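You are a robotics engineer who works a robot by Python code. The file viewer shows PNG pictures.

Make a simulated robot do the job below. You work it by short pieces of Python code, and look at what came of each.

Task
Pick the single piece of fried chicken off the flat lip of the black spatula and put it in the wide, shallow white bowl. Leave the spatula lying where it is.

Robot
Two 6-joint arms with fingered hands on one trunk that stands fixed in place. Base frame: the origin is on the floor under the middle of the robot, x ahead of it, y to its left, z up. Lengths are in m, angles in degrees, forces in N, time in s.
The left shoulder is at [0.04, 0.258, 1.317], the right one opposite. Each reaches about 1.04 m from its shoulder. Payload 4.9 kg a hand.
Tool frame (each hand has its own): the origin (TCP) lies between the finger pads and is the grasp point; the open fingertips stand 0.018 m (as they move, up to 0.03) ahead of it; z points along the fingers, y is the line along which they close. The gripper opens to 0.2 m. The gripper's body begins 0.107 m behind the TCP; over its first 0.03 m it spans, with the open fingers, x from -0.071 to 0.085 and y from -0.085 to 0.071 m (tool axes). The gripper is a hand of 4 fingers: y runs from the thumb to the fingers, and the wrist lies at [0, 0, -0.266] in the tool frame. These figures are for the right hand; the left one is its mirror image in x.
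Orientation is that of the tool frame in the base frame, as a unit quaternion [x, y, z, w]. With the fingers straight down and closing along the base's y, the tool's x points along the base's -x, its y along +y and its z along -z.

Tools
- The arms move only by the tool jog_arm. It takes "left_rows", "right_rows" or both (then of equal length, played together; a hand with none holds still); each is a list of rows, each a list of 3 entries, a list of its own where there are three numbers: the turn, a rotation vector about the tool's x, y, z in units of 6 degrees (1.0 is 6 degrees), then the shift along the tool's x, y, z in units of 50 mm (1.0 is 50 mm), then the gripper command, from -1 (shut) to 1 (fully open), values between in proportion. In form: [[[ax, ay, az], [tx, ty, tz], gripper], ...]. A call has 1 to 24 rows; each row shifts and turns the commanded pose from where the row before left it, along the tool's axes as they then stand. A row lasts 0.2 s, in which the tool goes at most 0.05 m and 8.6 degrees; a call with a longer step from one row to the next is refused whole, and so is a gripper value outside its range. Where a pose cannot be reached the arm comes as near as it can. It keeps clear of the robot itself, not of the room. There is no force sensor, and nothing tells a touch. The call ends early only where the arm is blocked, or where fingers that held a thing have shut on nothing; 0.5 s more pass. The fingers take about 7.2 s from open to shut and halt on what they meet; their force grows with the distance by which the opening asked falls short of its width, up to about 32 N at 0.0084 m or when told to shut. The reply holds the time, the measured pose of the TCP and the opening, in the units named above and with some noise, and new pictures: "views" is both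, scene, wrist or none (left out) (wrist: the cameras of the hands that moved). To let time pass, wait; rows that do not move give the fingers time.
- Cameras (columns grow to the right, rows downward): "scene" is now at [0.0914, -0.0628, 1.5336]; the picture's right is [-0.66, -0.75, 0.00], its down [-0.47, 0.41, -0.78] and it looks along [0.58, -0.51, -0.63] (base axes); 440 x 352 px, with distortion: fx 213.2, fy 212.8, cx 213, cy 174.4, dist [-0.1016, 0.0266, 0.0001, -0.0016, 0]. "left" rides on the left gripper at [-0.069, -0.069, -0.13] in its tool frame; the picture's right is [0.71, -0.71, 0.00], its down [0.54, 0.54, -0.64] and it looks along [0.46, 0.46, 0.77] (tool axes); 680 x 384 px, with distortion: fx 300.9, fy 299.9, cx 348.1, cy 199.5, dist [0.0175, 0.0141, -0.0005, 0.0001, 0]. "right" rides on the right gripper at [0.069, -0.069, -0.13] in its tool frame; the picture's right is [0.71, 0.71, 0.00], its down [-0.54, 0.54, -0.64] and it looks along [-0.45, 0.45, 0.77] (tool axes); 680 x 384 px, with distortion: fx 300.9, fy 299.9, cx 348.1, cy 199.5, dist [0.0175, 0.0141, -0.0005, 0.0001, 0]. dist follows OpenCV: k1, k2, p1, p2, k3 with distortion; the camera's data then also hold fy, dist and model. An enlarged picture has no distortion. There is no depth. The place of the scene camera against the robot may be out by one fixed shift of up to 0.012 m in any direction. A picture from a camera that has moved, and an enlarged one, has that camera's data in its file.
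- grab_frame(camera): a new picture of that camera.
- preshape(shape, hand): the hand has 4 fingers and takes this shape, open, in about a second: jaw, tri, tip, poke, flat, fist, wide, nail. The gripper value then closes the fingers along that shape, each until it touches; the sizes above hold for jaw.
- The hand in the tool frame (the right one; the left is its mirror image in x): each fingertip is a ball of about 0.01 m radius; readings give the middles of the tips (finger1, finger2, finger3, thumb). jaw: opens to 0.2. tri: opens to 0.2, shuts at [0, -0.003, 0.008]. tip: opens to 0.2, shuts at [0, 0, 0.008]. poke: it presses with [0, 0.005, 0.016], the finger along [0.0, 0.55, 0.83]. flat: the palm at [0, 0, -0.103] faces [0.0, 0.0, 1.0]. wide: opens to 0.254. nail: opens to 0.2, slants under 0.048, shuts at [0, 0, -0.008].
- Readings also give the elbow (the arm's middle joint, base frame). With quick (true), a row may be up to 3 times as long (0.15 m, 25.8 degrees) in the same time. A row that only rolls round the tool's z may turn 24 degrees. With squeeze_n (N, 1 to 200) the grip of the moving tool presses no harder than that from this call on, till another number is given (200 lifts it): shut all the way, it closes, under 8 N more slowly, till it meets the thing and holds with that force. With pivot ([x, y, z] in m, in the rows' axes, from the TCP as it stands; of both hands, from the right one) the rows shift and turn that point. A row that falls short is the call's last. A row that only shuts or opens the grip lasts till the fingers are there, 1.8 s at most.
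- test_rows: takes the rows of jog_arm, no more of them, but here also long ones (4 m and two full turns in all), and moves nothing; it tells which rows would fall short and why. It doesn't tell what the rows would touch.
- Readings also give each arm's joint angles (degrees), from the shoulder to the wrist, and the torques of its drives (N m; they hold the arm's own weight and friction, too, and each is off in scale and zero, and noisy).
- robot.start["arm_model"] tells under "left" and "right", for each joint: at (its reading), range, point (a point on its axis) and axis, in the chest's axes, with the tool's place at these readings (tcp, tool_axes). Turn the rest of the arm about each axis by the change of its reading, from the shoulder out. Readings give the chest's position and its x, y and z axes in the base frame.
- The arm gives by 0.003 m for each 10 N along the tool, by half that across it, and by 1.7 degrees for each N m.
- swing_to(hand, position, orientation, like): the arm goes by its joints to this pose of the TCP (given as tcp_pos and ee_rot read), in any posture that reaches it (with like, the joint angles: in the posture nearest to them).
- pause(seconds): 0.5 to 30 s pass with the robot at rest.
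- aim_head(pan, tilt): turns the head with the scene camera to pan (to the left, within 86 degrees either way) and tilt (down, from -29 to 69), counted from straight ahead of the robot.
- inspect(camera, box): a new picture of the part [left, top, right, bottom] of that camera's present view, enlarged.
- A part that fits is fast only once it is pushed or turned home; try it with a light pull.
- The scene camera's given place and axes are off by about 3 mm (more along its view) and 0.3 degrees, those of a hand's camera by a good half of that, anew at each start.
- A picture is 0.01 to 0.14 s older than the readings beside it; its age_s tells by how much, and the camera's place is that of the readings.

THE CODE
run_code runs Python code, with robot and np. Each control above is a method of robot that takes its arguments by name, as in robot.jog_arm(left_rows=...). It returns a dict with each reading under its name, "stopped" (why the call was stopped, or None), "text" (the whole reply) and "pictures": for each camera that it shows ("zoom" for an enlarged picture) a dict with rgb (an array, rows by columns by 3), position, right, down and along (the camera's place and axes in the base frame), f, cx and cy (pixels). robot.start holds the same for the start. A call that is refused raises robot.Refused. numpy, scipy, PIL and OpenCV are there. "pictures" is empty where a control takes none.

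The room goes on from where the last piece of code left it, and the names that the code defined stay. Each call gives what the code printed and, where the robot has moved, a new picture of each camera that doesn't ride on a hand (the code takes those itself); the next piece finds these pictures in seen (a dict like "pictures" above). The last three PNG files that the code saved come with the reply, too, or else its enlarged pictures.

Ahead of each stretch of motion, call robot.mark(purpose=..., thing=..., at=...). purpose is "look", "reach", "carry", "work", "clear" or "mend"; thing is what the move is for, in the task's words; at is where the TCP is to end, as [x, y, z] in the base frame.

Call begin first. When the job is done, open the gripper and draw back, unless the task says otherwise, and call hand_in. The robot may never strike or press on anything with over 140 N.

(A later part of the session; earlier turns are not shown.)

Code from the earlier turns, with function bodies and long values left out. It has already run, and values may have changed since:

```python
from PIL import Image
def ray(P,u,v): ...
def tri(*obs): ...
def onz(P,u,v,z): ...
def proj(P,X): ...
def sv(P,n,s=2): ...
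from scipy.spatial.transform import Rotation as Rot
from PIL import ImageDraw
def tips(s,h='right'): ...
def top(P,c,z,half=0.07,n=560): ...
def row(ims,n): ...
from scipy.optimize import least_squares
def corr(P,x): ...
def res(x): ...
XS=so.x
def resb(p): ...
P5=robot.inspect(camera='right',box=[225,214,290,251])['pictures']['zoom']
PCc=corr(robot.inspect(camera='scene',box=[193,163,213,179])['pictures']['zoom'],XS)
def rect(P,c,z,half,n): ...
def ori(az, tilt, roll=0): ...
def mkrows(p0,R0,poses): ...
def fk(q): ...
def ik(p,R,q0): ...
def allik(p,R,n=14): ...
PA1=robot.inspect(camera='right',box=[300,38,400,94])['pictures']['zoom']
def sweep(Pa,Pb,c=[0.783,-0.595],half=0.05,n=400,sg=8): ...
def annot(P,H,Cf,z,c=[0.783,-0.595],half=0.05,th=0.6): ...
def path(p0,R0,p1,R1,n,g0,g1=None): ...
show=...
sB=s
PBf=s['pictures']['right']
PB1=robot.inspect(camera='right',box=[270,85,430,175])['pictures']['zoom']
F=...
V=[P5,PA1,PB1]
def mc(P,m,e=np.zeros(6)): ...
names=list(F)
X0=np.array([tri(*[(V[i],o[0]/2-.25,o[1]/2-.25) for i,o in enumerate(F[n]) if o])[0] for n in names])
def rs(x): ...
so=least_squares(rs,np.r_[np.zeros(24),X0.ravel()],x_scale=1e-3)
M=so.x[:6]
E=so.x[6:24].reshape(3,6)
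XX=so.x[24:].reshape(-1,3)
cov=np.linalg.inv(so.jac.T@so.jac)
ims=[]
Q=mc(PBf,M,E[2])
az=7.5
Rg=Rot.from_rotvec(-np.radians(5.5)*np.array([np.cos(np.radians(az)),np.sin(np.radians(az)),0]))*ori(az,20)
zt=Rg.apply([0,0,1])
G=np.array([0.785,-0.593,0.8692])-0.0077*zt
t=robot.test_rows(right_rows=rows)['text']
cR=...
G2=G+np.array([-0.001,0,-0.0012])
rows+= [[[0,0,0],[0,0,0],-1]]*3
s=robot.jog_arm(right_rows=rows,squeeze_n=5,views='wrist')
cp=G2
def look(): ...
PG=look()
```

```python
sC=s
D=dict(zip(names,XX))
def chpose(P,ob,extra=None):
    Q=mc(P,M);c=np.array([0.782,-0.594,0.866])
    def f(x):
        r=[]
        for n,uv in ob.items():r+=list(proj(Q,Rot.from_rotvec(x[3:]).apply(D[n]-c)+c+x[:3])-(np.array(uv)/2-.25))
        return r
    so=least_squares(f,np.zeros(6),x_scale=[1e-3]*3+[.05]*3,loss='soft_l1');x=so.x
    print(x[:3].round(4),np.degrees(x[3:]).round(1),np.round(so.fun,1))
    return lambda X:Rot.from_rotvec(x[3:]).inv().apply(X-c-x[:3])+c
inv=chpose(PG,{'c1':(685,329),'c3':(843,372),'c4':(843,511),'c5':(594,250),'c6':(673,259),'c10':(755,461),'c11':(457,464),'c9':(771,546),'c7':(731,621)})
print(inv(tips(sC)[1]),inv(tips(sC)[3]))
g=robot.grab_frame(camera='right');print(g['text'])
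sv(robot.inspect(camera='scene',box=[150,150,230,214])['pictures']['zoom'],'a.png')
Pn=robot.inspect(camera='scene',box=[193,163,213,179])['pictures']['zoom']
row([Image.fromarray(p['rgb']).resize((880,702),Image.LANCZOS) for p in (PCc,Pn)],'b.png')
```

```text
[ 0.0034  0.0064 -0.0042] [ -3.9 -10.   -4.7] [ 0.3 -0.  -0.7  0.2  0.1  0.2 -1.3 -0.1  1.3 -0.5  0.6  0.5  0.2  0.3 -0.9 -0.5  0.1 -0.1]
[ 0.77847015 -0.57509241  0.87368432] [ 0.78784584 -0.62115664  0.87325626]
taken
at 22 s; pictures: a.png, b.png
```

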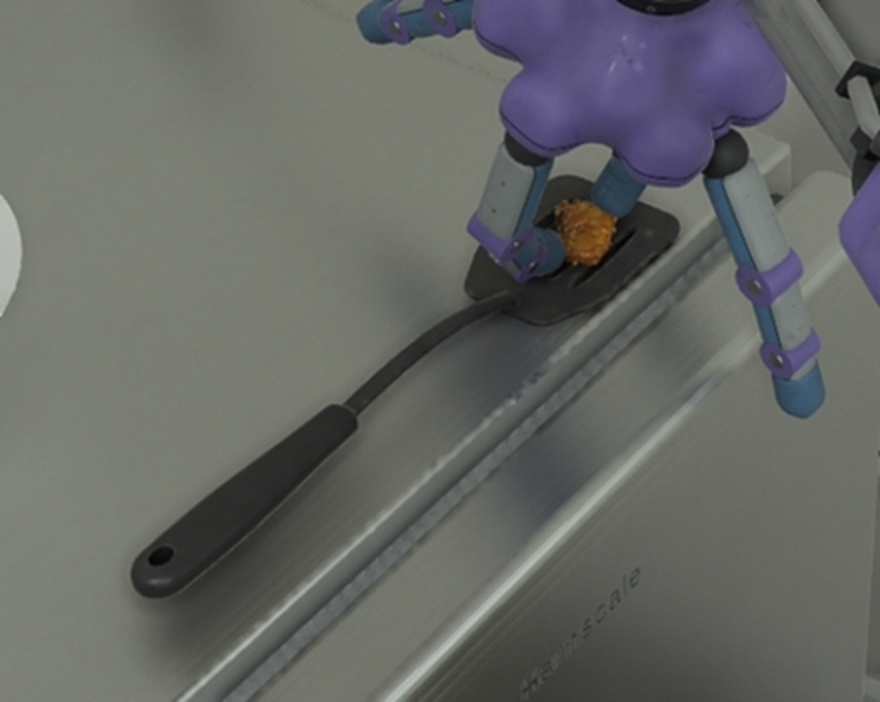

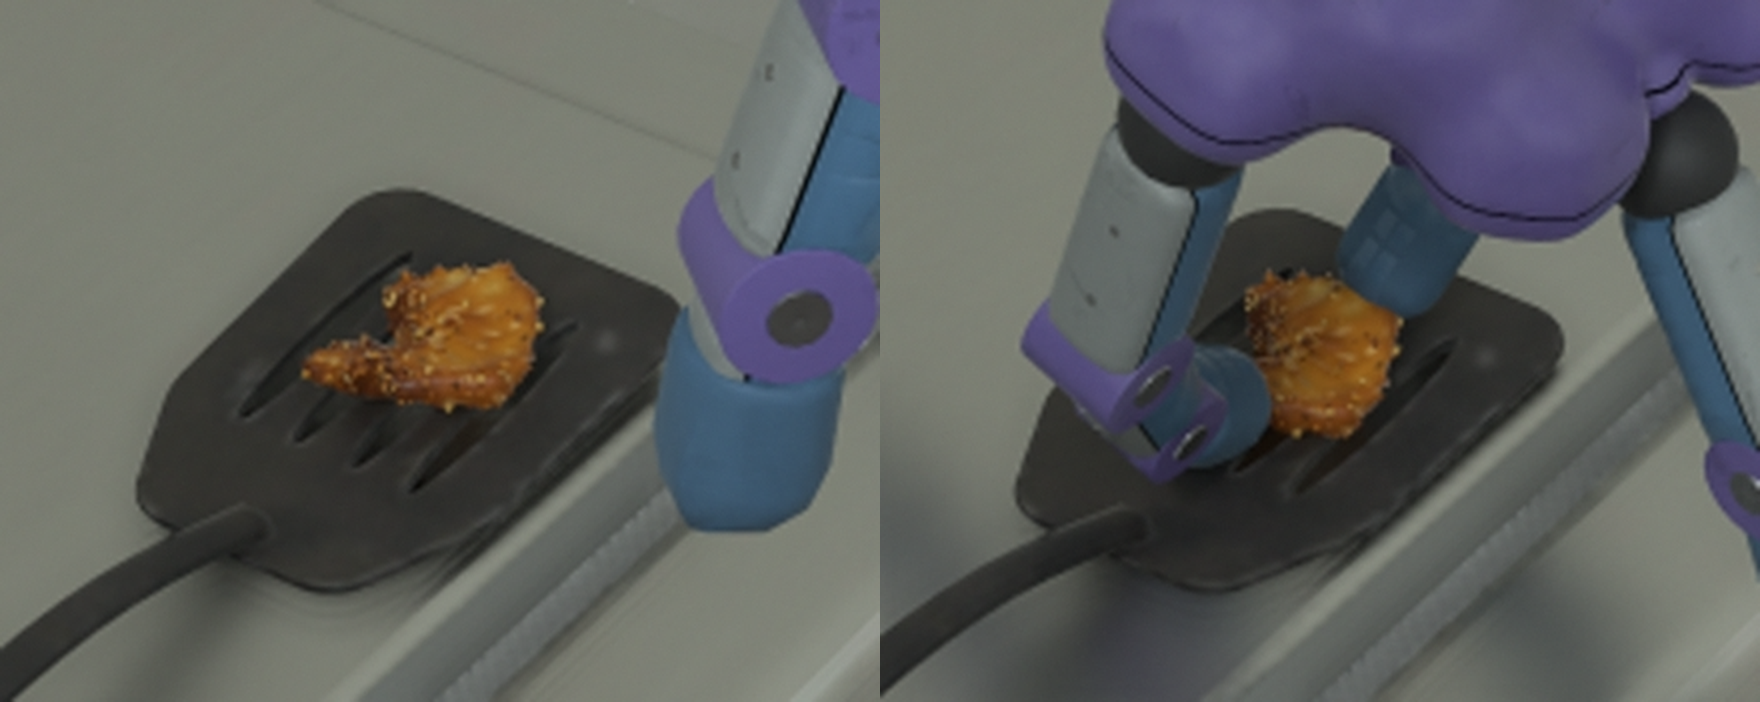

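```python
ob={'c1':(685,329),'c3':(843,372),'c4':(843,511),'c5':(594,250),'c6':(673,259),'c10':(755,461),'c11':(457,464),'c9':(771,546),'c7':(731,621)}
dsc={'c8':(416-450,435-409),'c5':(520-541,321-300),'c6':(516-539,352-328)}
Q=mc(PG,M);c=np.array([0.782,-0.594,0.866])
def f(x):
    T=lambda X:Rot.from_rotvec(x[3:]).apply(X-c)+c+x[:3]
    r=[]
    for n,uv in ob.items():r+=list(proj(Q,T(D[n]))-(np.array(uv)/2-.25))
    for n,uv in dsc.items():r+=list(proj(PCc,T(D[n]))-proj(PCc,D[n])-np.array(uv)/2)
    return r
so=least_squares(f,np.zeros(6),x_scale=[1e-3]*3+[.05]*3);x=so.x;print(x[:3],np.degrees(x[3:]),np.round(so.fun,1),PCc['f'])
for i in(1,3):print(Rot.from_rotvec(x[3:]).inv().apply(tips(sC)[i]-c-x[:3])+c)
for n in('c8','c5','c6','s1','s4','t1'):print(n,proj(PCc,D[n])*2)
ims=[]
for P,k in((Q,1.3),(corr(Pn,XS),2)):
    im=Image.fromarray(np.clip((P['rgb']/255.)**0.6*255,0,255).astype(np.uint8));im=im.resize((int(im.width*k),int(im.height*k)),Image.LANCZOS);d=ImageDraw.Draw(im)
    for i in(1,3):
        X=tips(sC)[i];cc=proj(P,X)*k;rr=k*P['f']*0.01/((X-P['position'])@P['along']);d.ellipse([cc[0]-rr,cc[1]-rr,cc[0]+rr,cc[1]+rr],outline='red')
    ims.append(im)
row(ims,'a.png')
```

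```text
[ 0.00177051  0.00518162 -0.00242233] [-4.48702184 -9.42815602 -4.90038847] [ 0.2  0.   0.5  0.5  1.2  0.8 -2.1 -0.8  1.1 -1.1  1.   0.7 -1.6 -0.1 -0.5 -0.2  0.4 -0.5 -0.6  0.5 -0.5 -1.  -1.2 -0.3] 2933.0
[ 0.77956808 -0.57371907  0.87196368]
[ 0.78903594 -0.61975875  0.87112269]
c8 [456.03498739 406.28301534]
c5 [546.28290268 300.62371649]
c6 [547.6079523 324.8418366]
s1 [411.15443381 494.11737176]
s4 [242.1999176  419.18706876]
t1 [585.789399   320.42221548]
at 22 s; pictures: a.png
```

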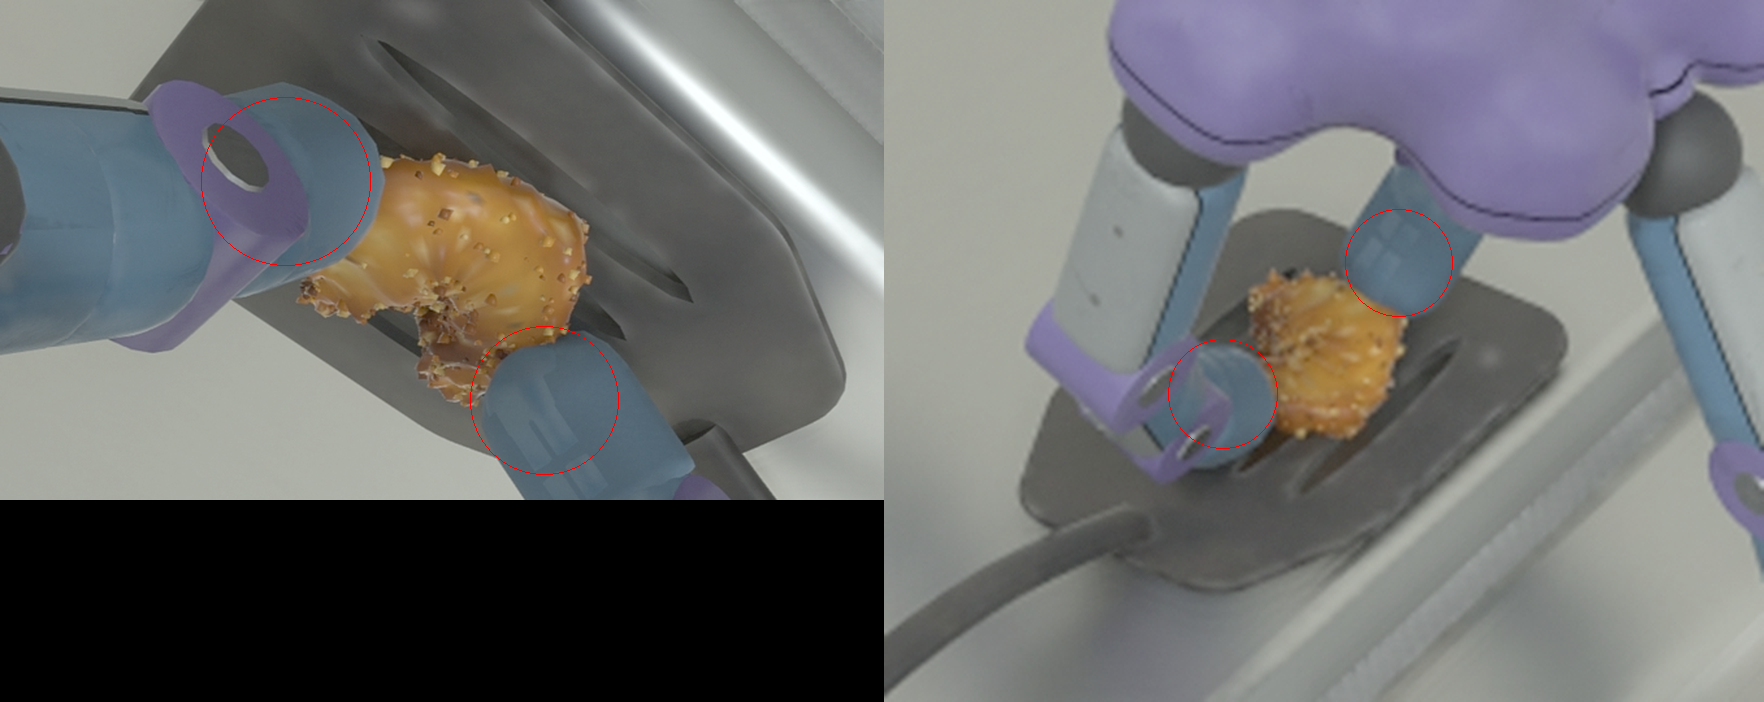

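```python
robot.mark(purpose='carry',thing='piece of fried chicken',at=[0.955,-0.272,0.885])
L=cp+np.array([0,0,0.025])
rows=mkrows(cp,cR,path(cp,cR,L,Rg,7,-1))
s=robot.jog_arm(right_rows=rows,views='wrist');cp=L
show(s);print(s['t'],tips(s))
PG2=look();sv(s['pictures']['right'],'a.png')
Pn2=robot.inspect(camera='scene',box=[184,154,220,183])['pictures']['zoom'];sv(Pn2,'c.png')
```

```text
stopped in row 7 (right hand): the held thing left the tool; the commanded pose is now the measured one [('right_tcp_pos', [0.7809, -0.5929, 0.9]), ('right_ee_rot', [-0.073, 0.981, -0.034, 0.178]), ('right_finger_gap', 0.0116), ('right_shape', 'tip'), ('right_fingertips', [[0.1454, 0.0002, -0.0127], [-0.0001, 0.0178, 0.0082], [-0.1425, -0.0002, -0.0095], [0.0004, -0.0139, 0.0083]]), ('right_joint angles', [51.1, 27.9, 0.0, 42.1, 49.2, -90.8, -92.5]), ('right_joint torques', [30.42, 10.29, 2.14, 12.62, -0.02, 0.63, 0.19]), ('right_elbow', [0.3176, -0.4348, 1.1366])]
23.4 [[ 0.64173551 -0.61475874  0.86181714]
 [ 0.78156277 -0.57564895  0.89072358]
 [ 0.90951998 -0.57058797  0.95792767]
 [ 0.78528953 -0.60701971  0.89339501]]
at 24 s; pictures: scene, b.png, a.png, c.png
```

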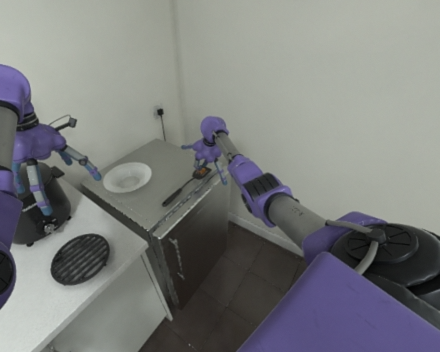

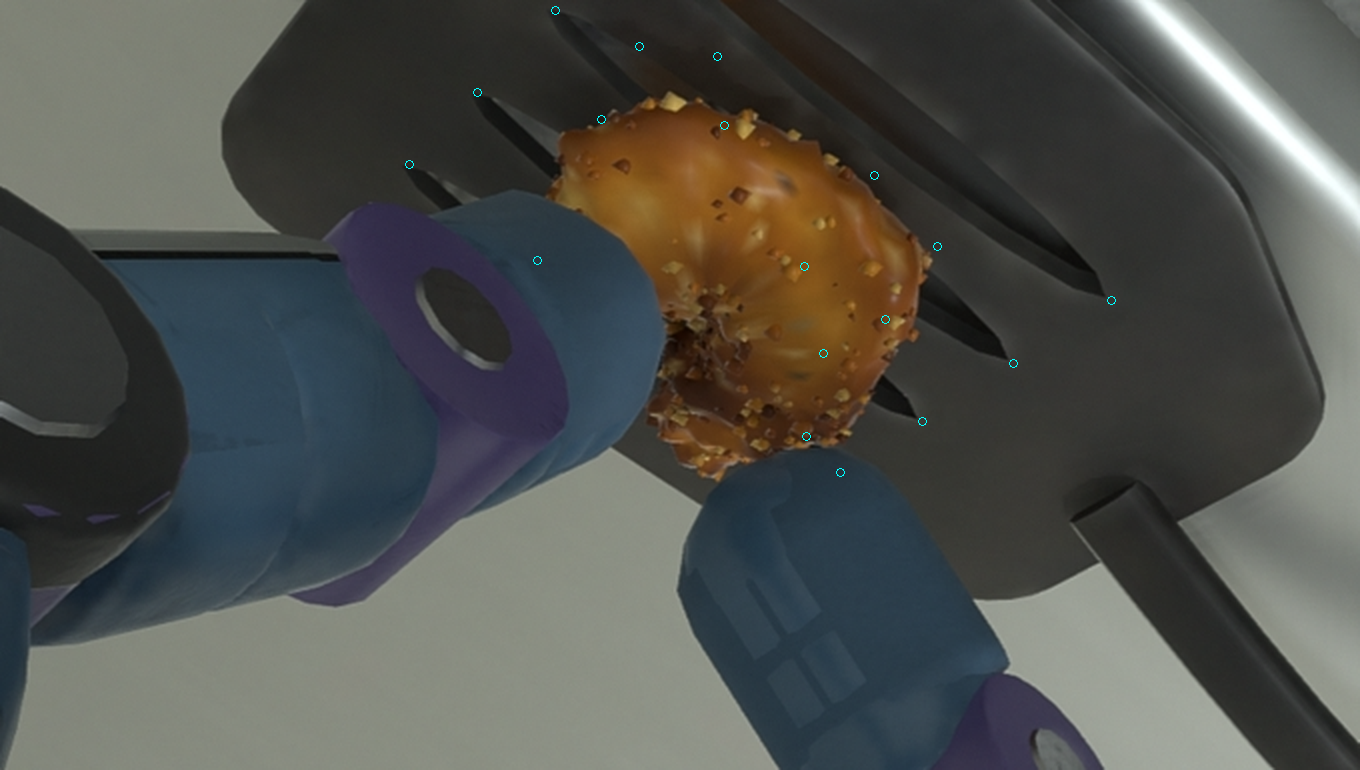

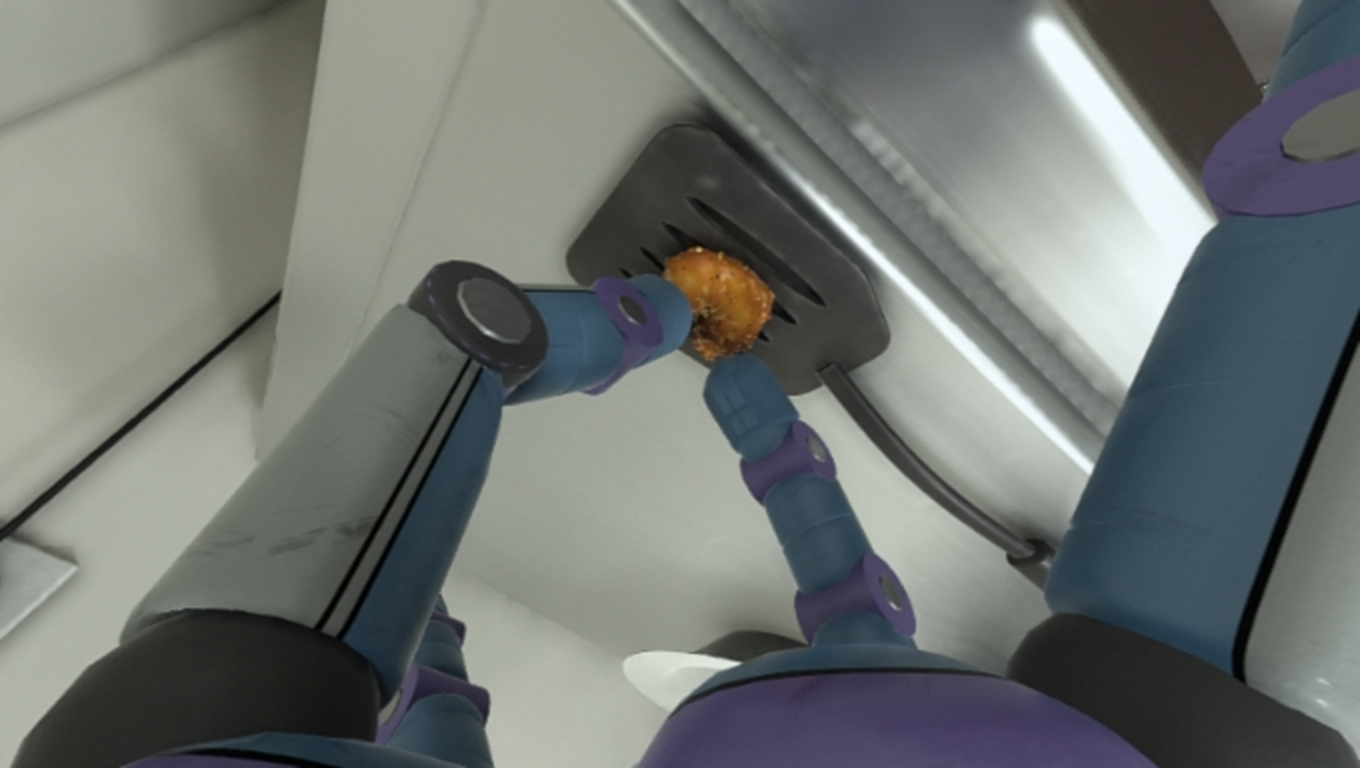

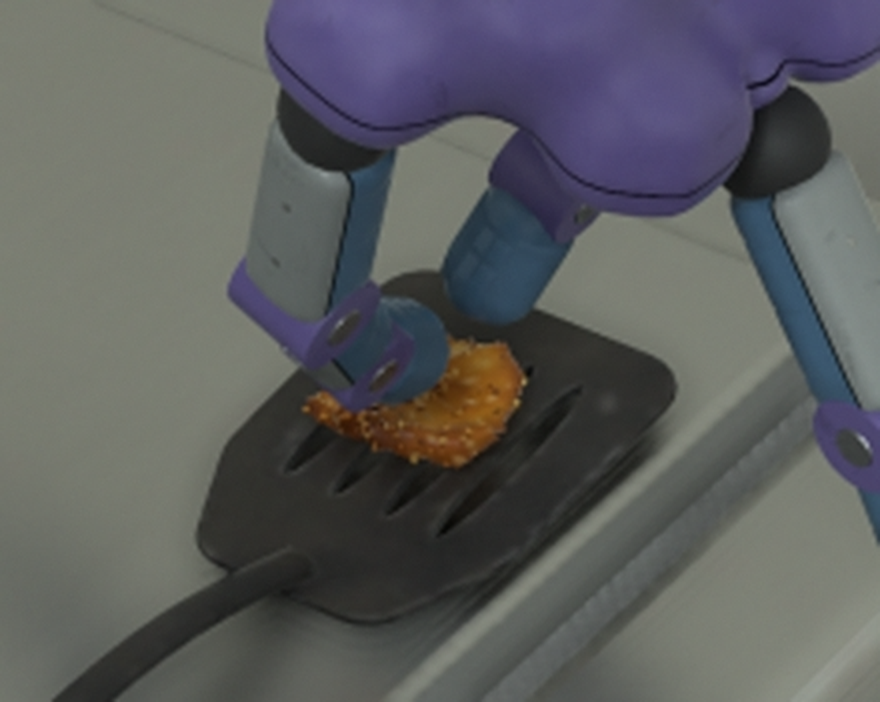

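```python
sD=s
cp=np.array(s['right_tcp_pos']);cR=Rot.from_quat(s['right_ee_rot'])
az=-2
Rn=Rot.from_rotvec(-np.radians(4.5)*np.array([np.cos(np.radians(az)),np.sin(np.radians(az)),0]))*ori(az,16)
U=np.array([0.772,-0.589,0.935])
print(robot.test_rows(right_rows=mkrows(cp,cR,[(U,Rn,-.8),([0.79,-0.589,0.862],Rn,-.8)]))['text']);print(ik(np.array([0.79,-0.589,0.862]),Rn,s['right_joint angles']))
robot.mark(purpose='mend',thing='piece of fried chicken',at=U.tolist())
s=robot.jog_arm(right_rows=mkrows(cp,cR,path(cp,cR,U,Rn,5,-0.5)));cp,cR=U,Rn
s=robot.preshape(shape='nail',hand='right');show(s)
PU=robot.grab_frame(camera='right')['pictures']['right'];sv(PU,'a.png')
u,v=proj(PU,[0.79,-0.59,0.865])
PU1=robot.inspect(camera='right',box=[int(u-70),int(v-40),int(u+70),int(v+40)])['pictures']['zoom'];sv(PU1,'b.png')
Pn3=robot.inspect(camera='scene',box=[193,163,213,179])['pictures']['zoom'];sv(Pn3,'c.png')
```

```text
every row is in reach
right fingertips at the last pose, as now bent (base frame): [[0.647, -0.586, 0.834], [0.793, -0.574, 0.852], [0.925, -0.589, 0.911], [0.792, -0.6, 0.855]]
(array([ 62.27805824,  23.96501951,   0.        ,  20.02623121,  35.45969789, -80.38587113, -88.6495101 ]), np.float64(9.24699667658532e-13))
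None [('right_tcp_pos', [0.7729, -0.587, 0.9348]), ('right_ee_rot', [0.01, 0.989, -0.043, 0.139]), ('right_finger_gap', 0.1901), ('right_shape', 'nail'), ('right_fingertips', [[0.1454, 0.0002, -0.0127], [0.0001, 0.1089, 0.0087], [-0.1458, 0.0001, -0.0137], [-0.0013, -0.1103, 0.0091]]), ('right_joint angles', [53.8, 26.8, 0.0, 44.3, 47.5, -101.2, -76.5]), ('right_joint torques', [30.93, 8.73, 0.94, 12.89, -0.18, 0.53, 0.15]), ('right_elbow', [0.328, -0.4297, 1.1466])]
at 26 s; pictures: scene, a.png, b.png, c.png
```

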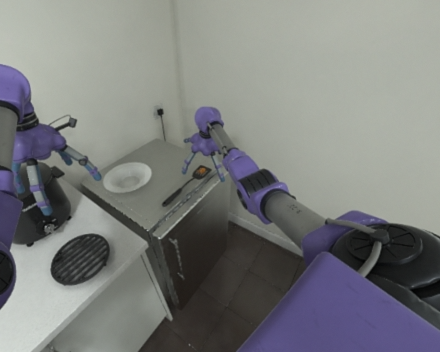

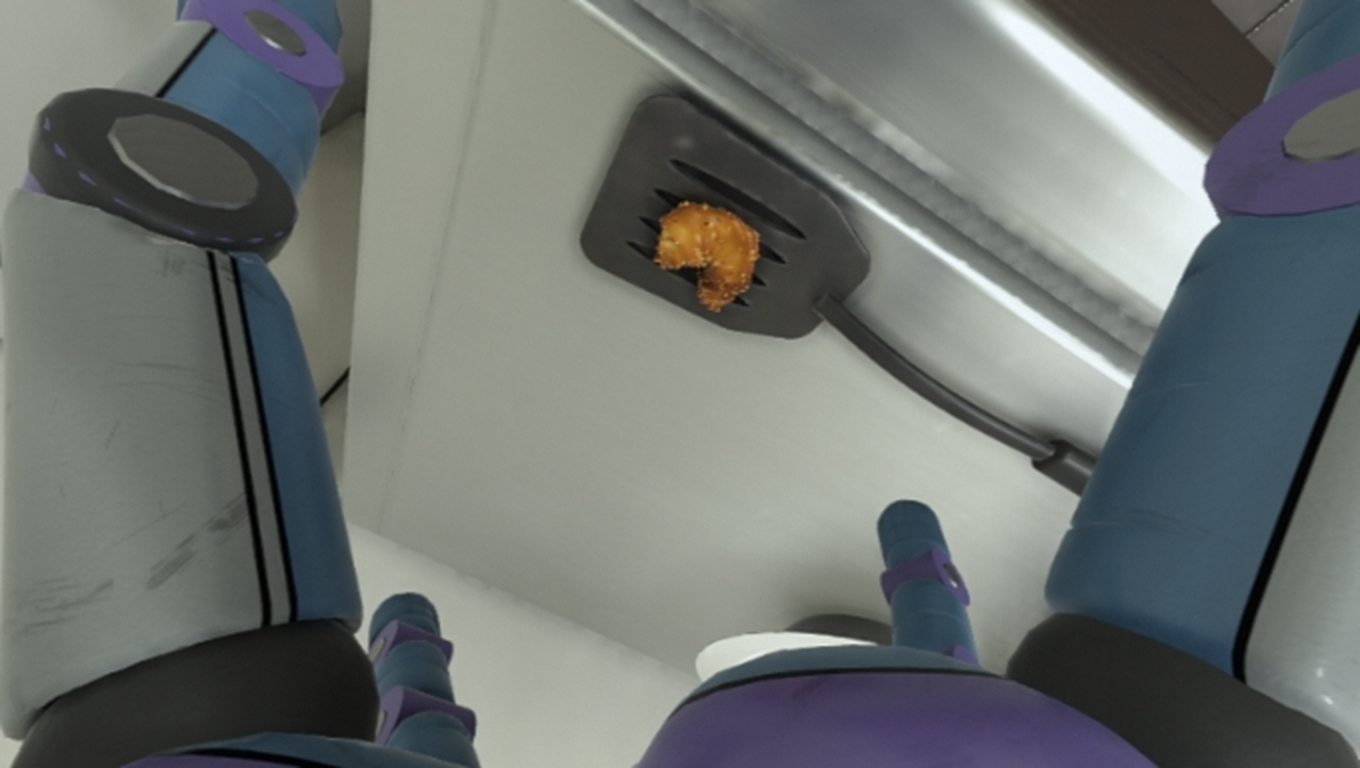

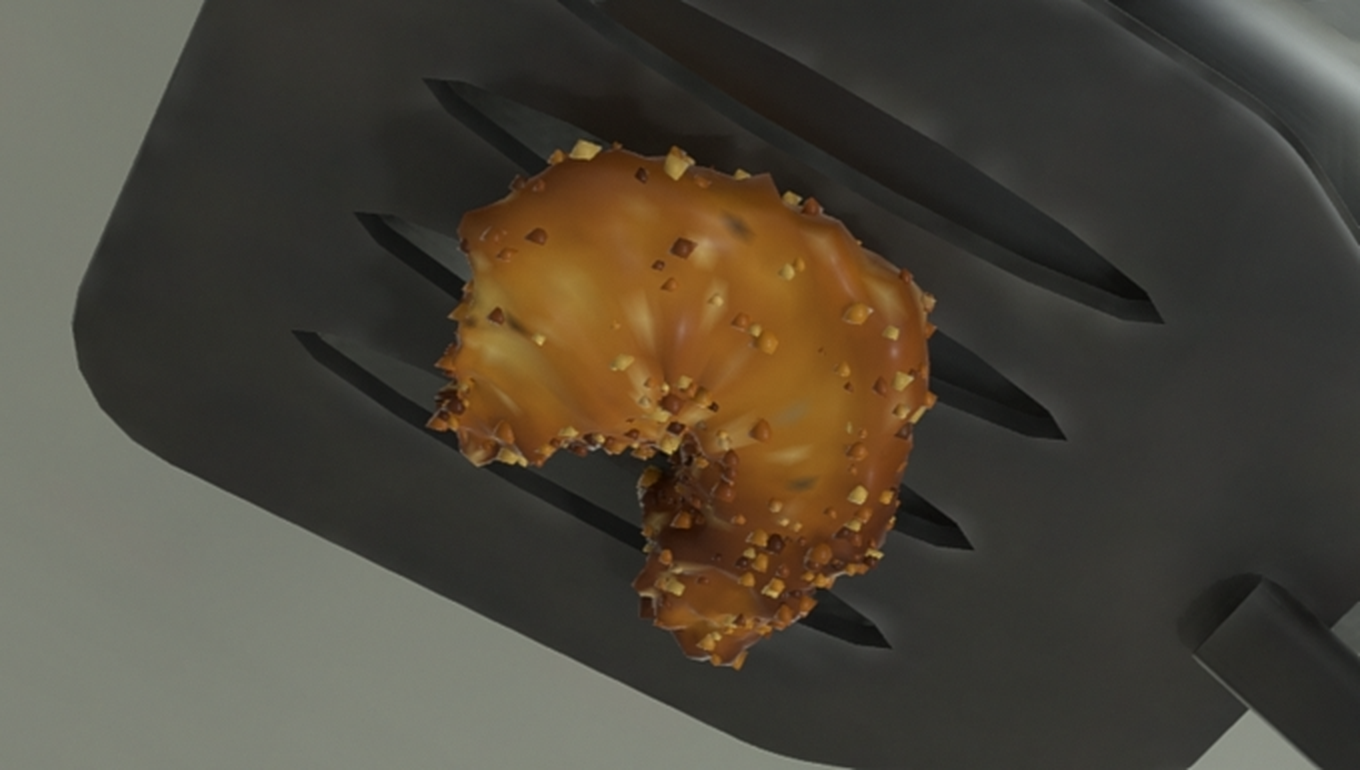

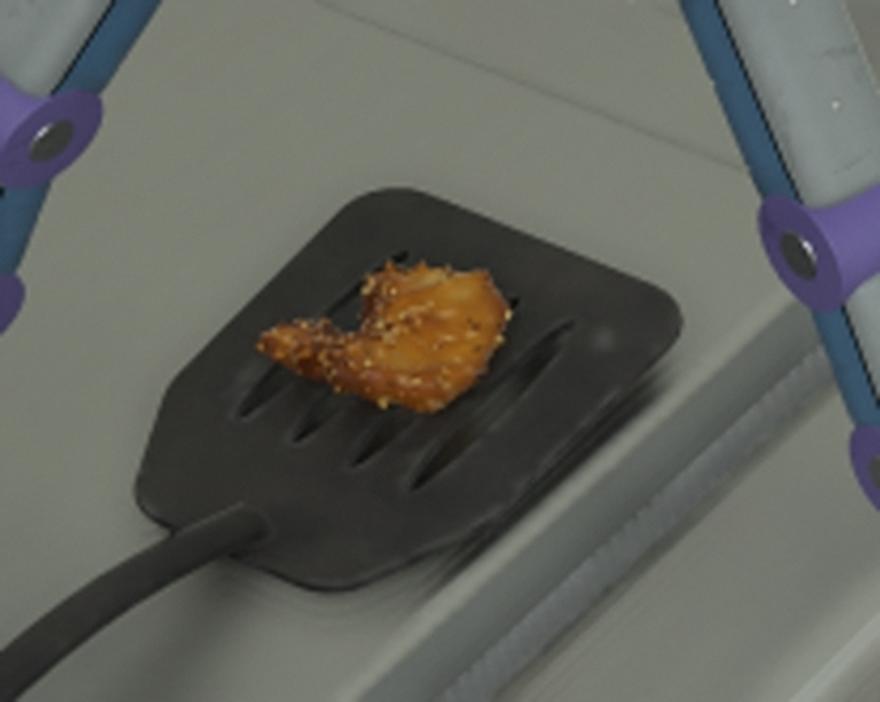

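```python
ob={'c1':(683,247),'c2':(537,236),'c3':(857,314),'c4':(857,495),'c5':(585,150),'c6':(678,164),'c10':(762,431),'c11':(427,427),'c9':(776,542),'c7':(737,660)}
dsc={'c8':(382-450,405-409),'c5':(508-541,314-300),'c6':(499-539,340-328)}
def fitch(Q,ob,dsc):
    def f(x):
        T=lambda X:Rot.from_rotvec(x[3:]).apply(X-c)+c+x[:3]
        r=[]
        for n,uv in ob.items():r+=list(proj(Q,T(D[n]))-(np.array(uv)/2-.25))
        for n,uv in dsc.items():r+=list(proj(PCc,T(D[n]))-proj(PCc,D[n])-np.array(uv)/2)
        return r
    so=least_squares(f,np.zeros(6),x_scale=[1e-3]*3+[.05]*3);x=so.x;print(x[:3],np.degrees(x[3:]),np.round(so.fun,1));return x
c=np.array([0.782,-0.594,0.866])
xc=fitch(mc(PU1,M),ob,dsc)
for n in names:
    if n[0]=='c':print(n,(Rot.from_rotvec(xc[3:]).apply(D[n]-c)+c+xc[:3]).round(4))
    else:print(n,proj(mc(PU1,M),D[n])*2)
top(mc(PU1,M),[0.79,-0.59],0.866,0.04,800).save('a.png')
U2=np.array([0.779,-0.588,0.918])
s=robot.jog_arm(right_rows=mkrows(cp,cR,path(cp,cR,U2,Rn,24,-0.52)),views='wrist');cp=U2;show(s)
sv(s['pictures']['right'],'b.png')
sv(robot.inspect(camera='scene',box=[182,152,222,184])['pictures']['zoom'],'c.png')
```

```text
[ 0.0057055   0.005194   -0.00072828] [  0.04979637  -1.21629921 -14.66389097] [-0.   0.5 -0.7  0.4  0.3 -0.   0.3  0.3 -0.5  0.2 -0.3  0.9 -0.2 -0.  -0.2 -0.7 -0.3  0.8 -0.   0.4  2.4  2.3  2.1  1.3  1.   2.4]
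s1 [1160.58465427  328.93613509]
s2 [1061.6732224   445.41037022]
s3 [968.41144006 554.47478003]
s4 [884.01756506 652.13670919]
t1 [494.67028268 -63.48141317]
t2 [418.4565764   78.72463264]
t3 [347.81448804 210.87985632]
t4 [284.52744055 329.98851973]
c1 [ 0.7778 -0.5991  0.8692]
c2 [ 0.7848 -0.6068  0.8706]
c3 [ 0.7723 -0.5872  0.868 ]
c4 [ 0.782  -0.5766  0.8696]
c5 [ 0.7796 -0.6082  0.8665]
c6 [ 0.7756 -0.6029  0.8658]
c7 [ 0.8049 -0.5689  0.8643]
c8 [ 0.7777 -0.5766  0.8628]
c9 [ 0.7911 -0.5768  0.8684]
c10 [ 0.7849 -0.5845  0.8681]
c11 [ 0.806  -0.6009  0.8677]
None [('right_tcp_pos', [0.78, -0.588, 0.9165]), ('right_ee_rot', [0.011, 0.989, -0.042, 0.139]), ('right_finger_gap', 0.0488), ('right_shape', 'nail'), ('right_fingertips', [[0.1451, 0.0002, -0.0115], [0.0004, 0.034, -0.0081], [-0.1458, 0.0001, -0.0137], [0.0001, -0.0344, -0.0075]]), ('right_joint angles', [55.3, 25.9, 0.0, 39.5, 44.5, -96.7, -79.2]), ('right_joint torques', [31.04, 8.39, 1.67, 12.6, -0.06, 0.56, 0.13]), ('right_elbow', [0.3344, -0.4189, 1.1524])]
at 34 s; pictures: scene, a.png, b.png, c.png
```

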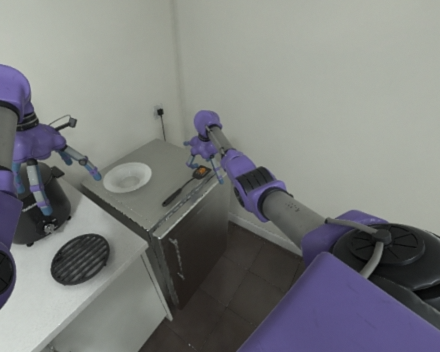

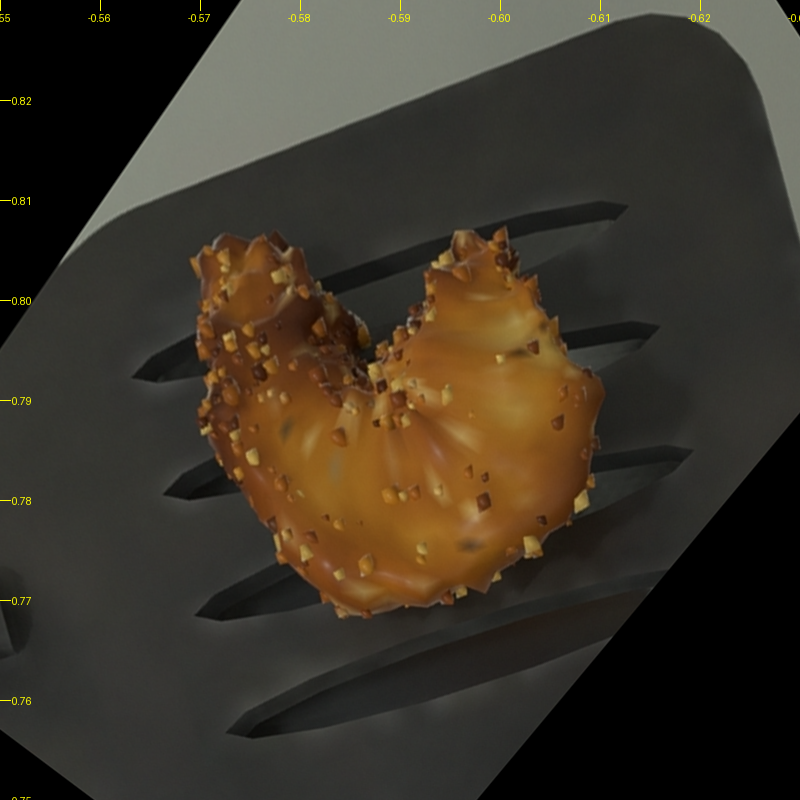

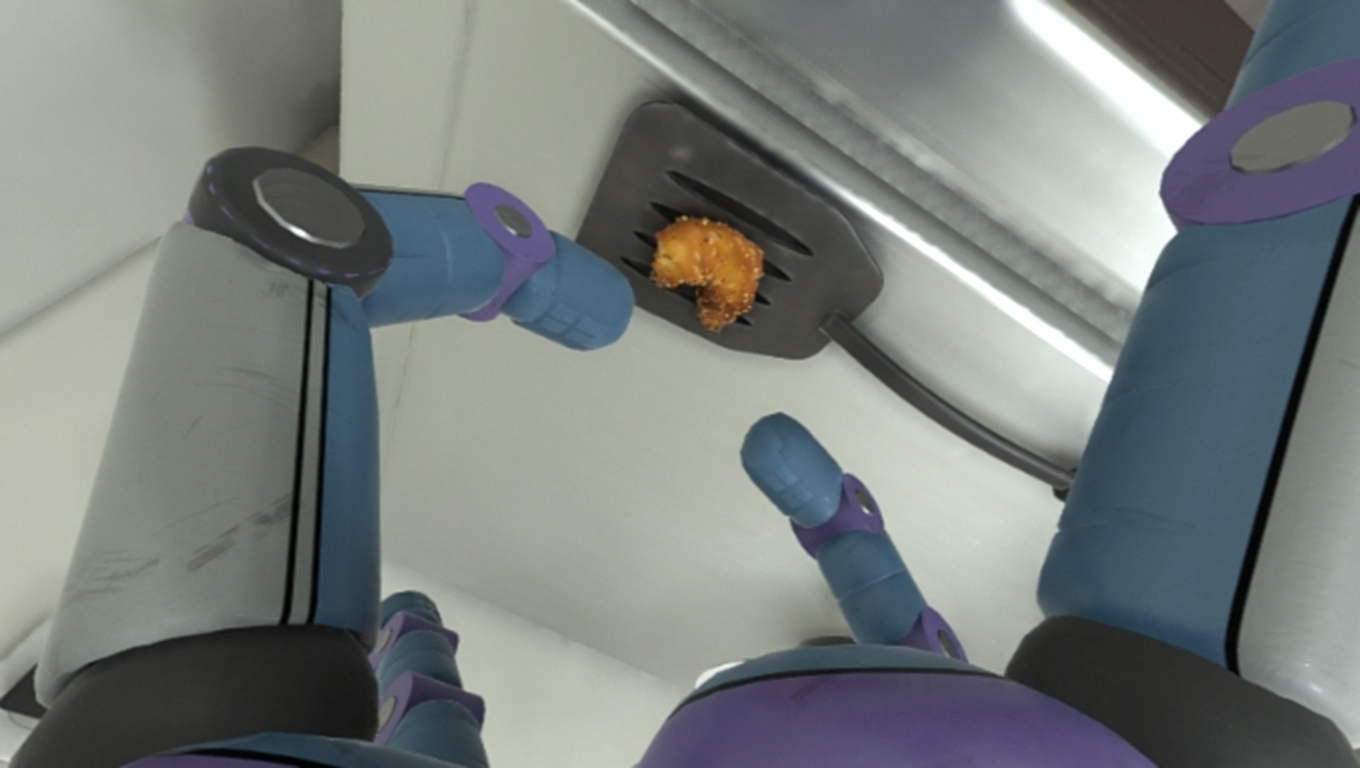

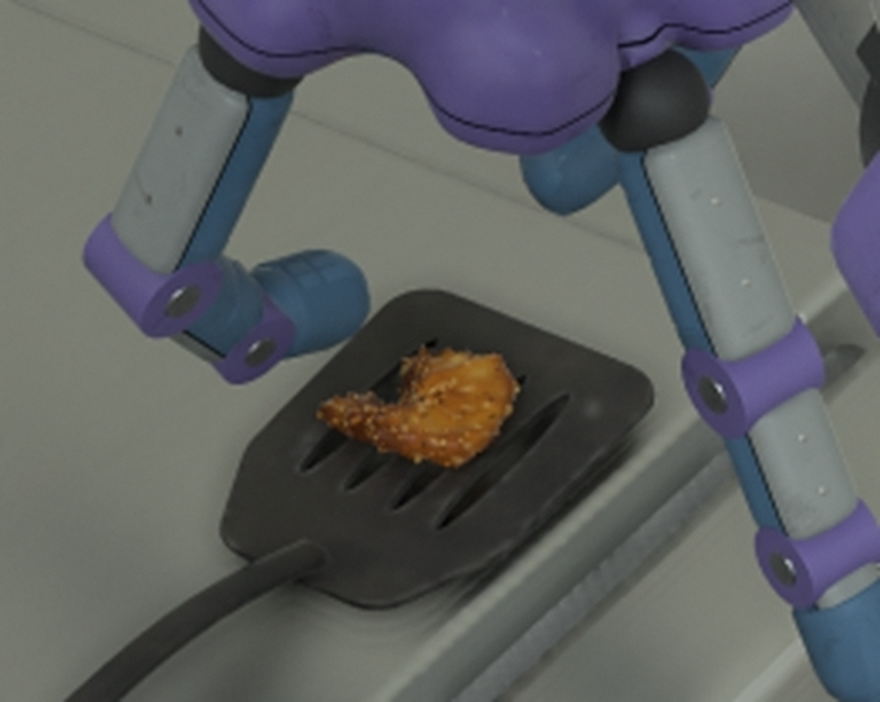

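```python
sE=s;PE=s['pictures']['right'];ims=[]
for i in(1,3):
    X=tips(sE)[i];u,v=proj(PE,X)
    P=robot.inspect(camera='right',box=[int(u-80),int(v-45),int(u+80),int(v+45)])['pictures']['zoom']
    im=Image.fromarray(P['rgb']);d=ImageDraw.Draw(im);Q=mc(P,M)
    cc=proj(Q,X);rr=Q['f']*0.01/((X-Q['position'])@Q['along']);d.ellipse([cc[0]-rr,cc[1]-rr,cc[0]+rr,cc[1]+rr],outline='yellow')
    ims.append(im)
row(ims,'a.png')
RE=Rot.from_quat(sE['right_ee_rot']);pE=np.array(sE['right_tcp_pos'])
def ontool(P,u,v,x0,R=RE,p=pE):
    o,d=ray(P,u,v);o=R.inv().apply(o-p);d=R.inv().apply(d);return (o+d*(x0-o[0])/d[0]).round(4)
Q=mc(PE,M)
print('thumb joints',ontool(Q,512/2,220/2,0.0125),ontool(Q,307/2,207/2,0.014))
print('finger joints',ontool(Q,866/2,502/2,0.0125),ontool(Q,945/2,640/2,0.014))
```

```text
thumb joints [ 0.0125 -0.0577 -0.0214] [ 0.014  -0.0797 -0.0564]
finger joints [ 0.0125  0.0594 -0.0206] [ 0.014   0.0783 -0.0546]
at 34 s; pictures: a.png
```

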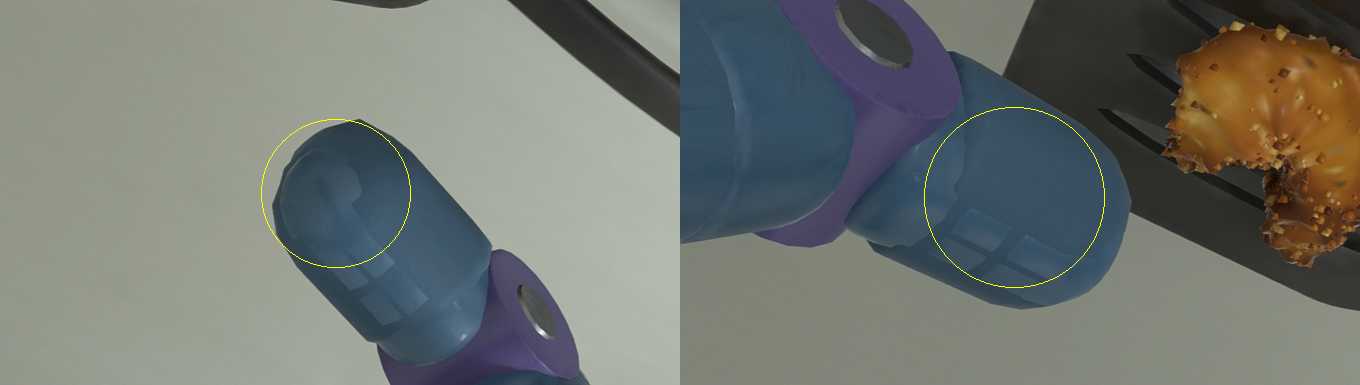

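```python
Q=mc(PU,M);print('door',onz(Q,1045/2,2/2,0.845),onz(Q,1215/2,146/2,0.845))
az=-4
Rn=Rot.from_rotvec(-np.radians(3.8)*np.array([np.cos(np.radians(az)),np.sin(np.radians(az)),0]))*ori(az,15)
zt=Rn.apply([0,0,1]);G=np.array([0.7865,-0.5900,0.8698])+0.008*zt
print(G,ik(G-[0,0,.004],Rn,s['right_joint angles']))
rows=mkrows(cp,cR,path(cp,cR,G,Rn,9,-0.52))
t=robot.test_rows(right_rows=rows)['text'];print(t)
if t.startswith('every'):
    robot.mark(purpose='reach',thing='piece of fried chicken',at=G.tolist())
    s=robot.jog_arm(right_rows=rows,views='wrist');cp,cR=G,Rn
    show(s);print(tips(s));sv(s['pictures']['right'],'a.png')
    PG3=look()
    Pn4=robot.inspect(camera='scene',box=[193,163,213,179])['pictures']['zoom']
    row([Image.fromarray(p['rgb']).resize((880,702),Image.LANCZOS) for p in (Pn3,Pn4)],'c.png')
```

```text
door [ 0.67547449 -0.58025249  0.845     ] [ 0.66025961 -0.51691718  0.845     ]
[ 0.78852978 -0.59065531  0.86208958] (array([ 67.94735667,  23.69014294,   0.        ,   9.72825171,  31.69602822, -75.42986179, -89.64089125]), np.float64(1.334793792443083))
every row is in reach
right fingertips at the last pose, as now bent (base frame): [[0.646, -0.582, 0.836], [0.789, -0.555, 0.867], [0.926, -0.596, 0.912], [0.784, -0.623, 0.872]]
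None [('right_tcp_pos', [0.7887, -0.5883, 0.8623]), ('right_ee_rot', [0.029, 0.991, -0.036, 0.129]), ('right_finger_gap', 0.0488), ('right_shape', 'nail'), ('right_fingertips', [[0.1451, 0.0002, -0.0115], [0.0004, 0.034, -0.0081], [-0.1458, 0.0001, -0.0137], [0.0001, -0.0344, -0.0075]]), ('right_joint angles', [66.8, 23.8, 0.0, 12.3, 33.0, -77.5, -88.7]), ('right_joint torques', [32.78, 5.53, 2.42, 12.38, -0.21, 0.55, 0.11]), ('right_elbow', [0.3657, -0.4101, 1.2125])]
[[ 0.64576848 -0.58020867  0.83600529]
 [ 0.78852975 -0.55378792  0.86783694]
 [ 0.92594209 -0.5941414   0.91305259]
 [ 0.78440842 -0.62195754  0.87170066]]
at 36 s; pictures: scene, a.png, b.png, c.png
```

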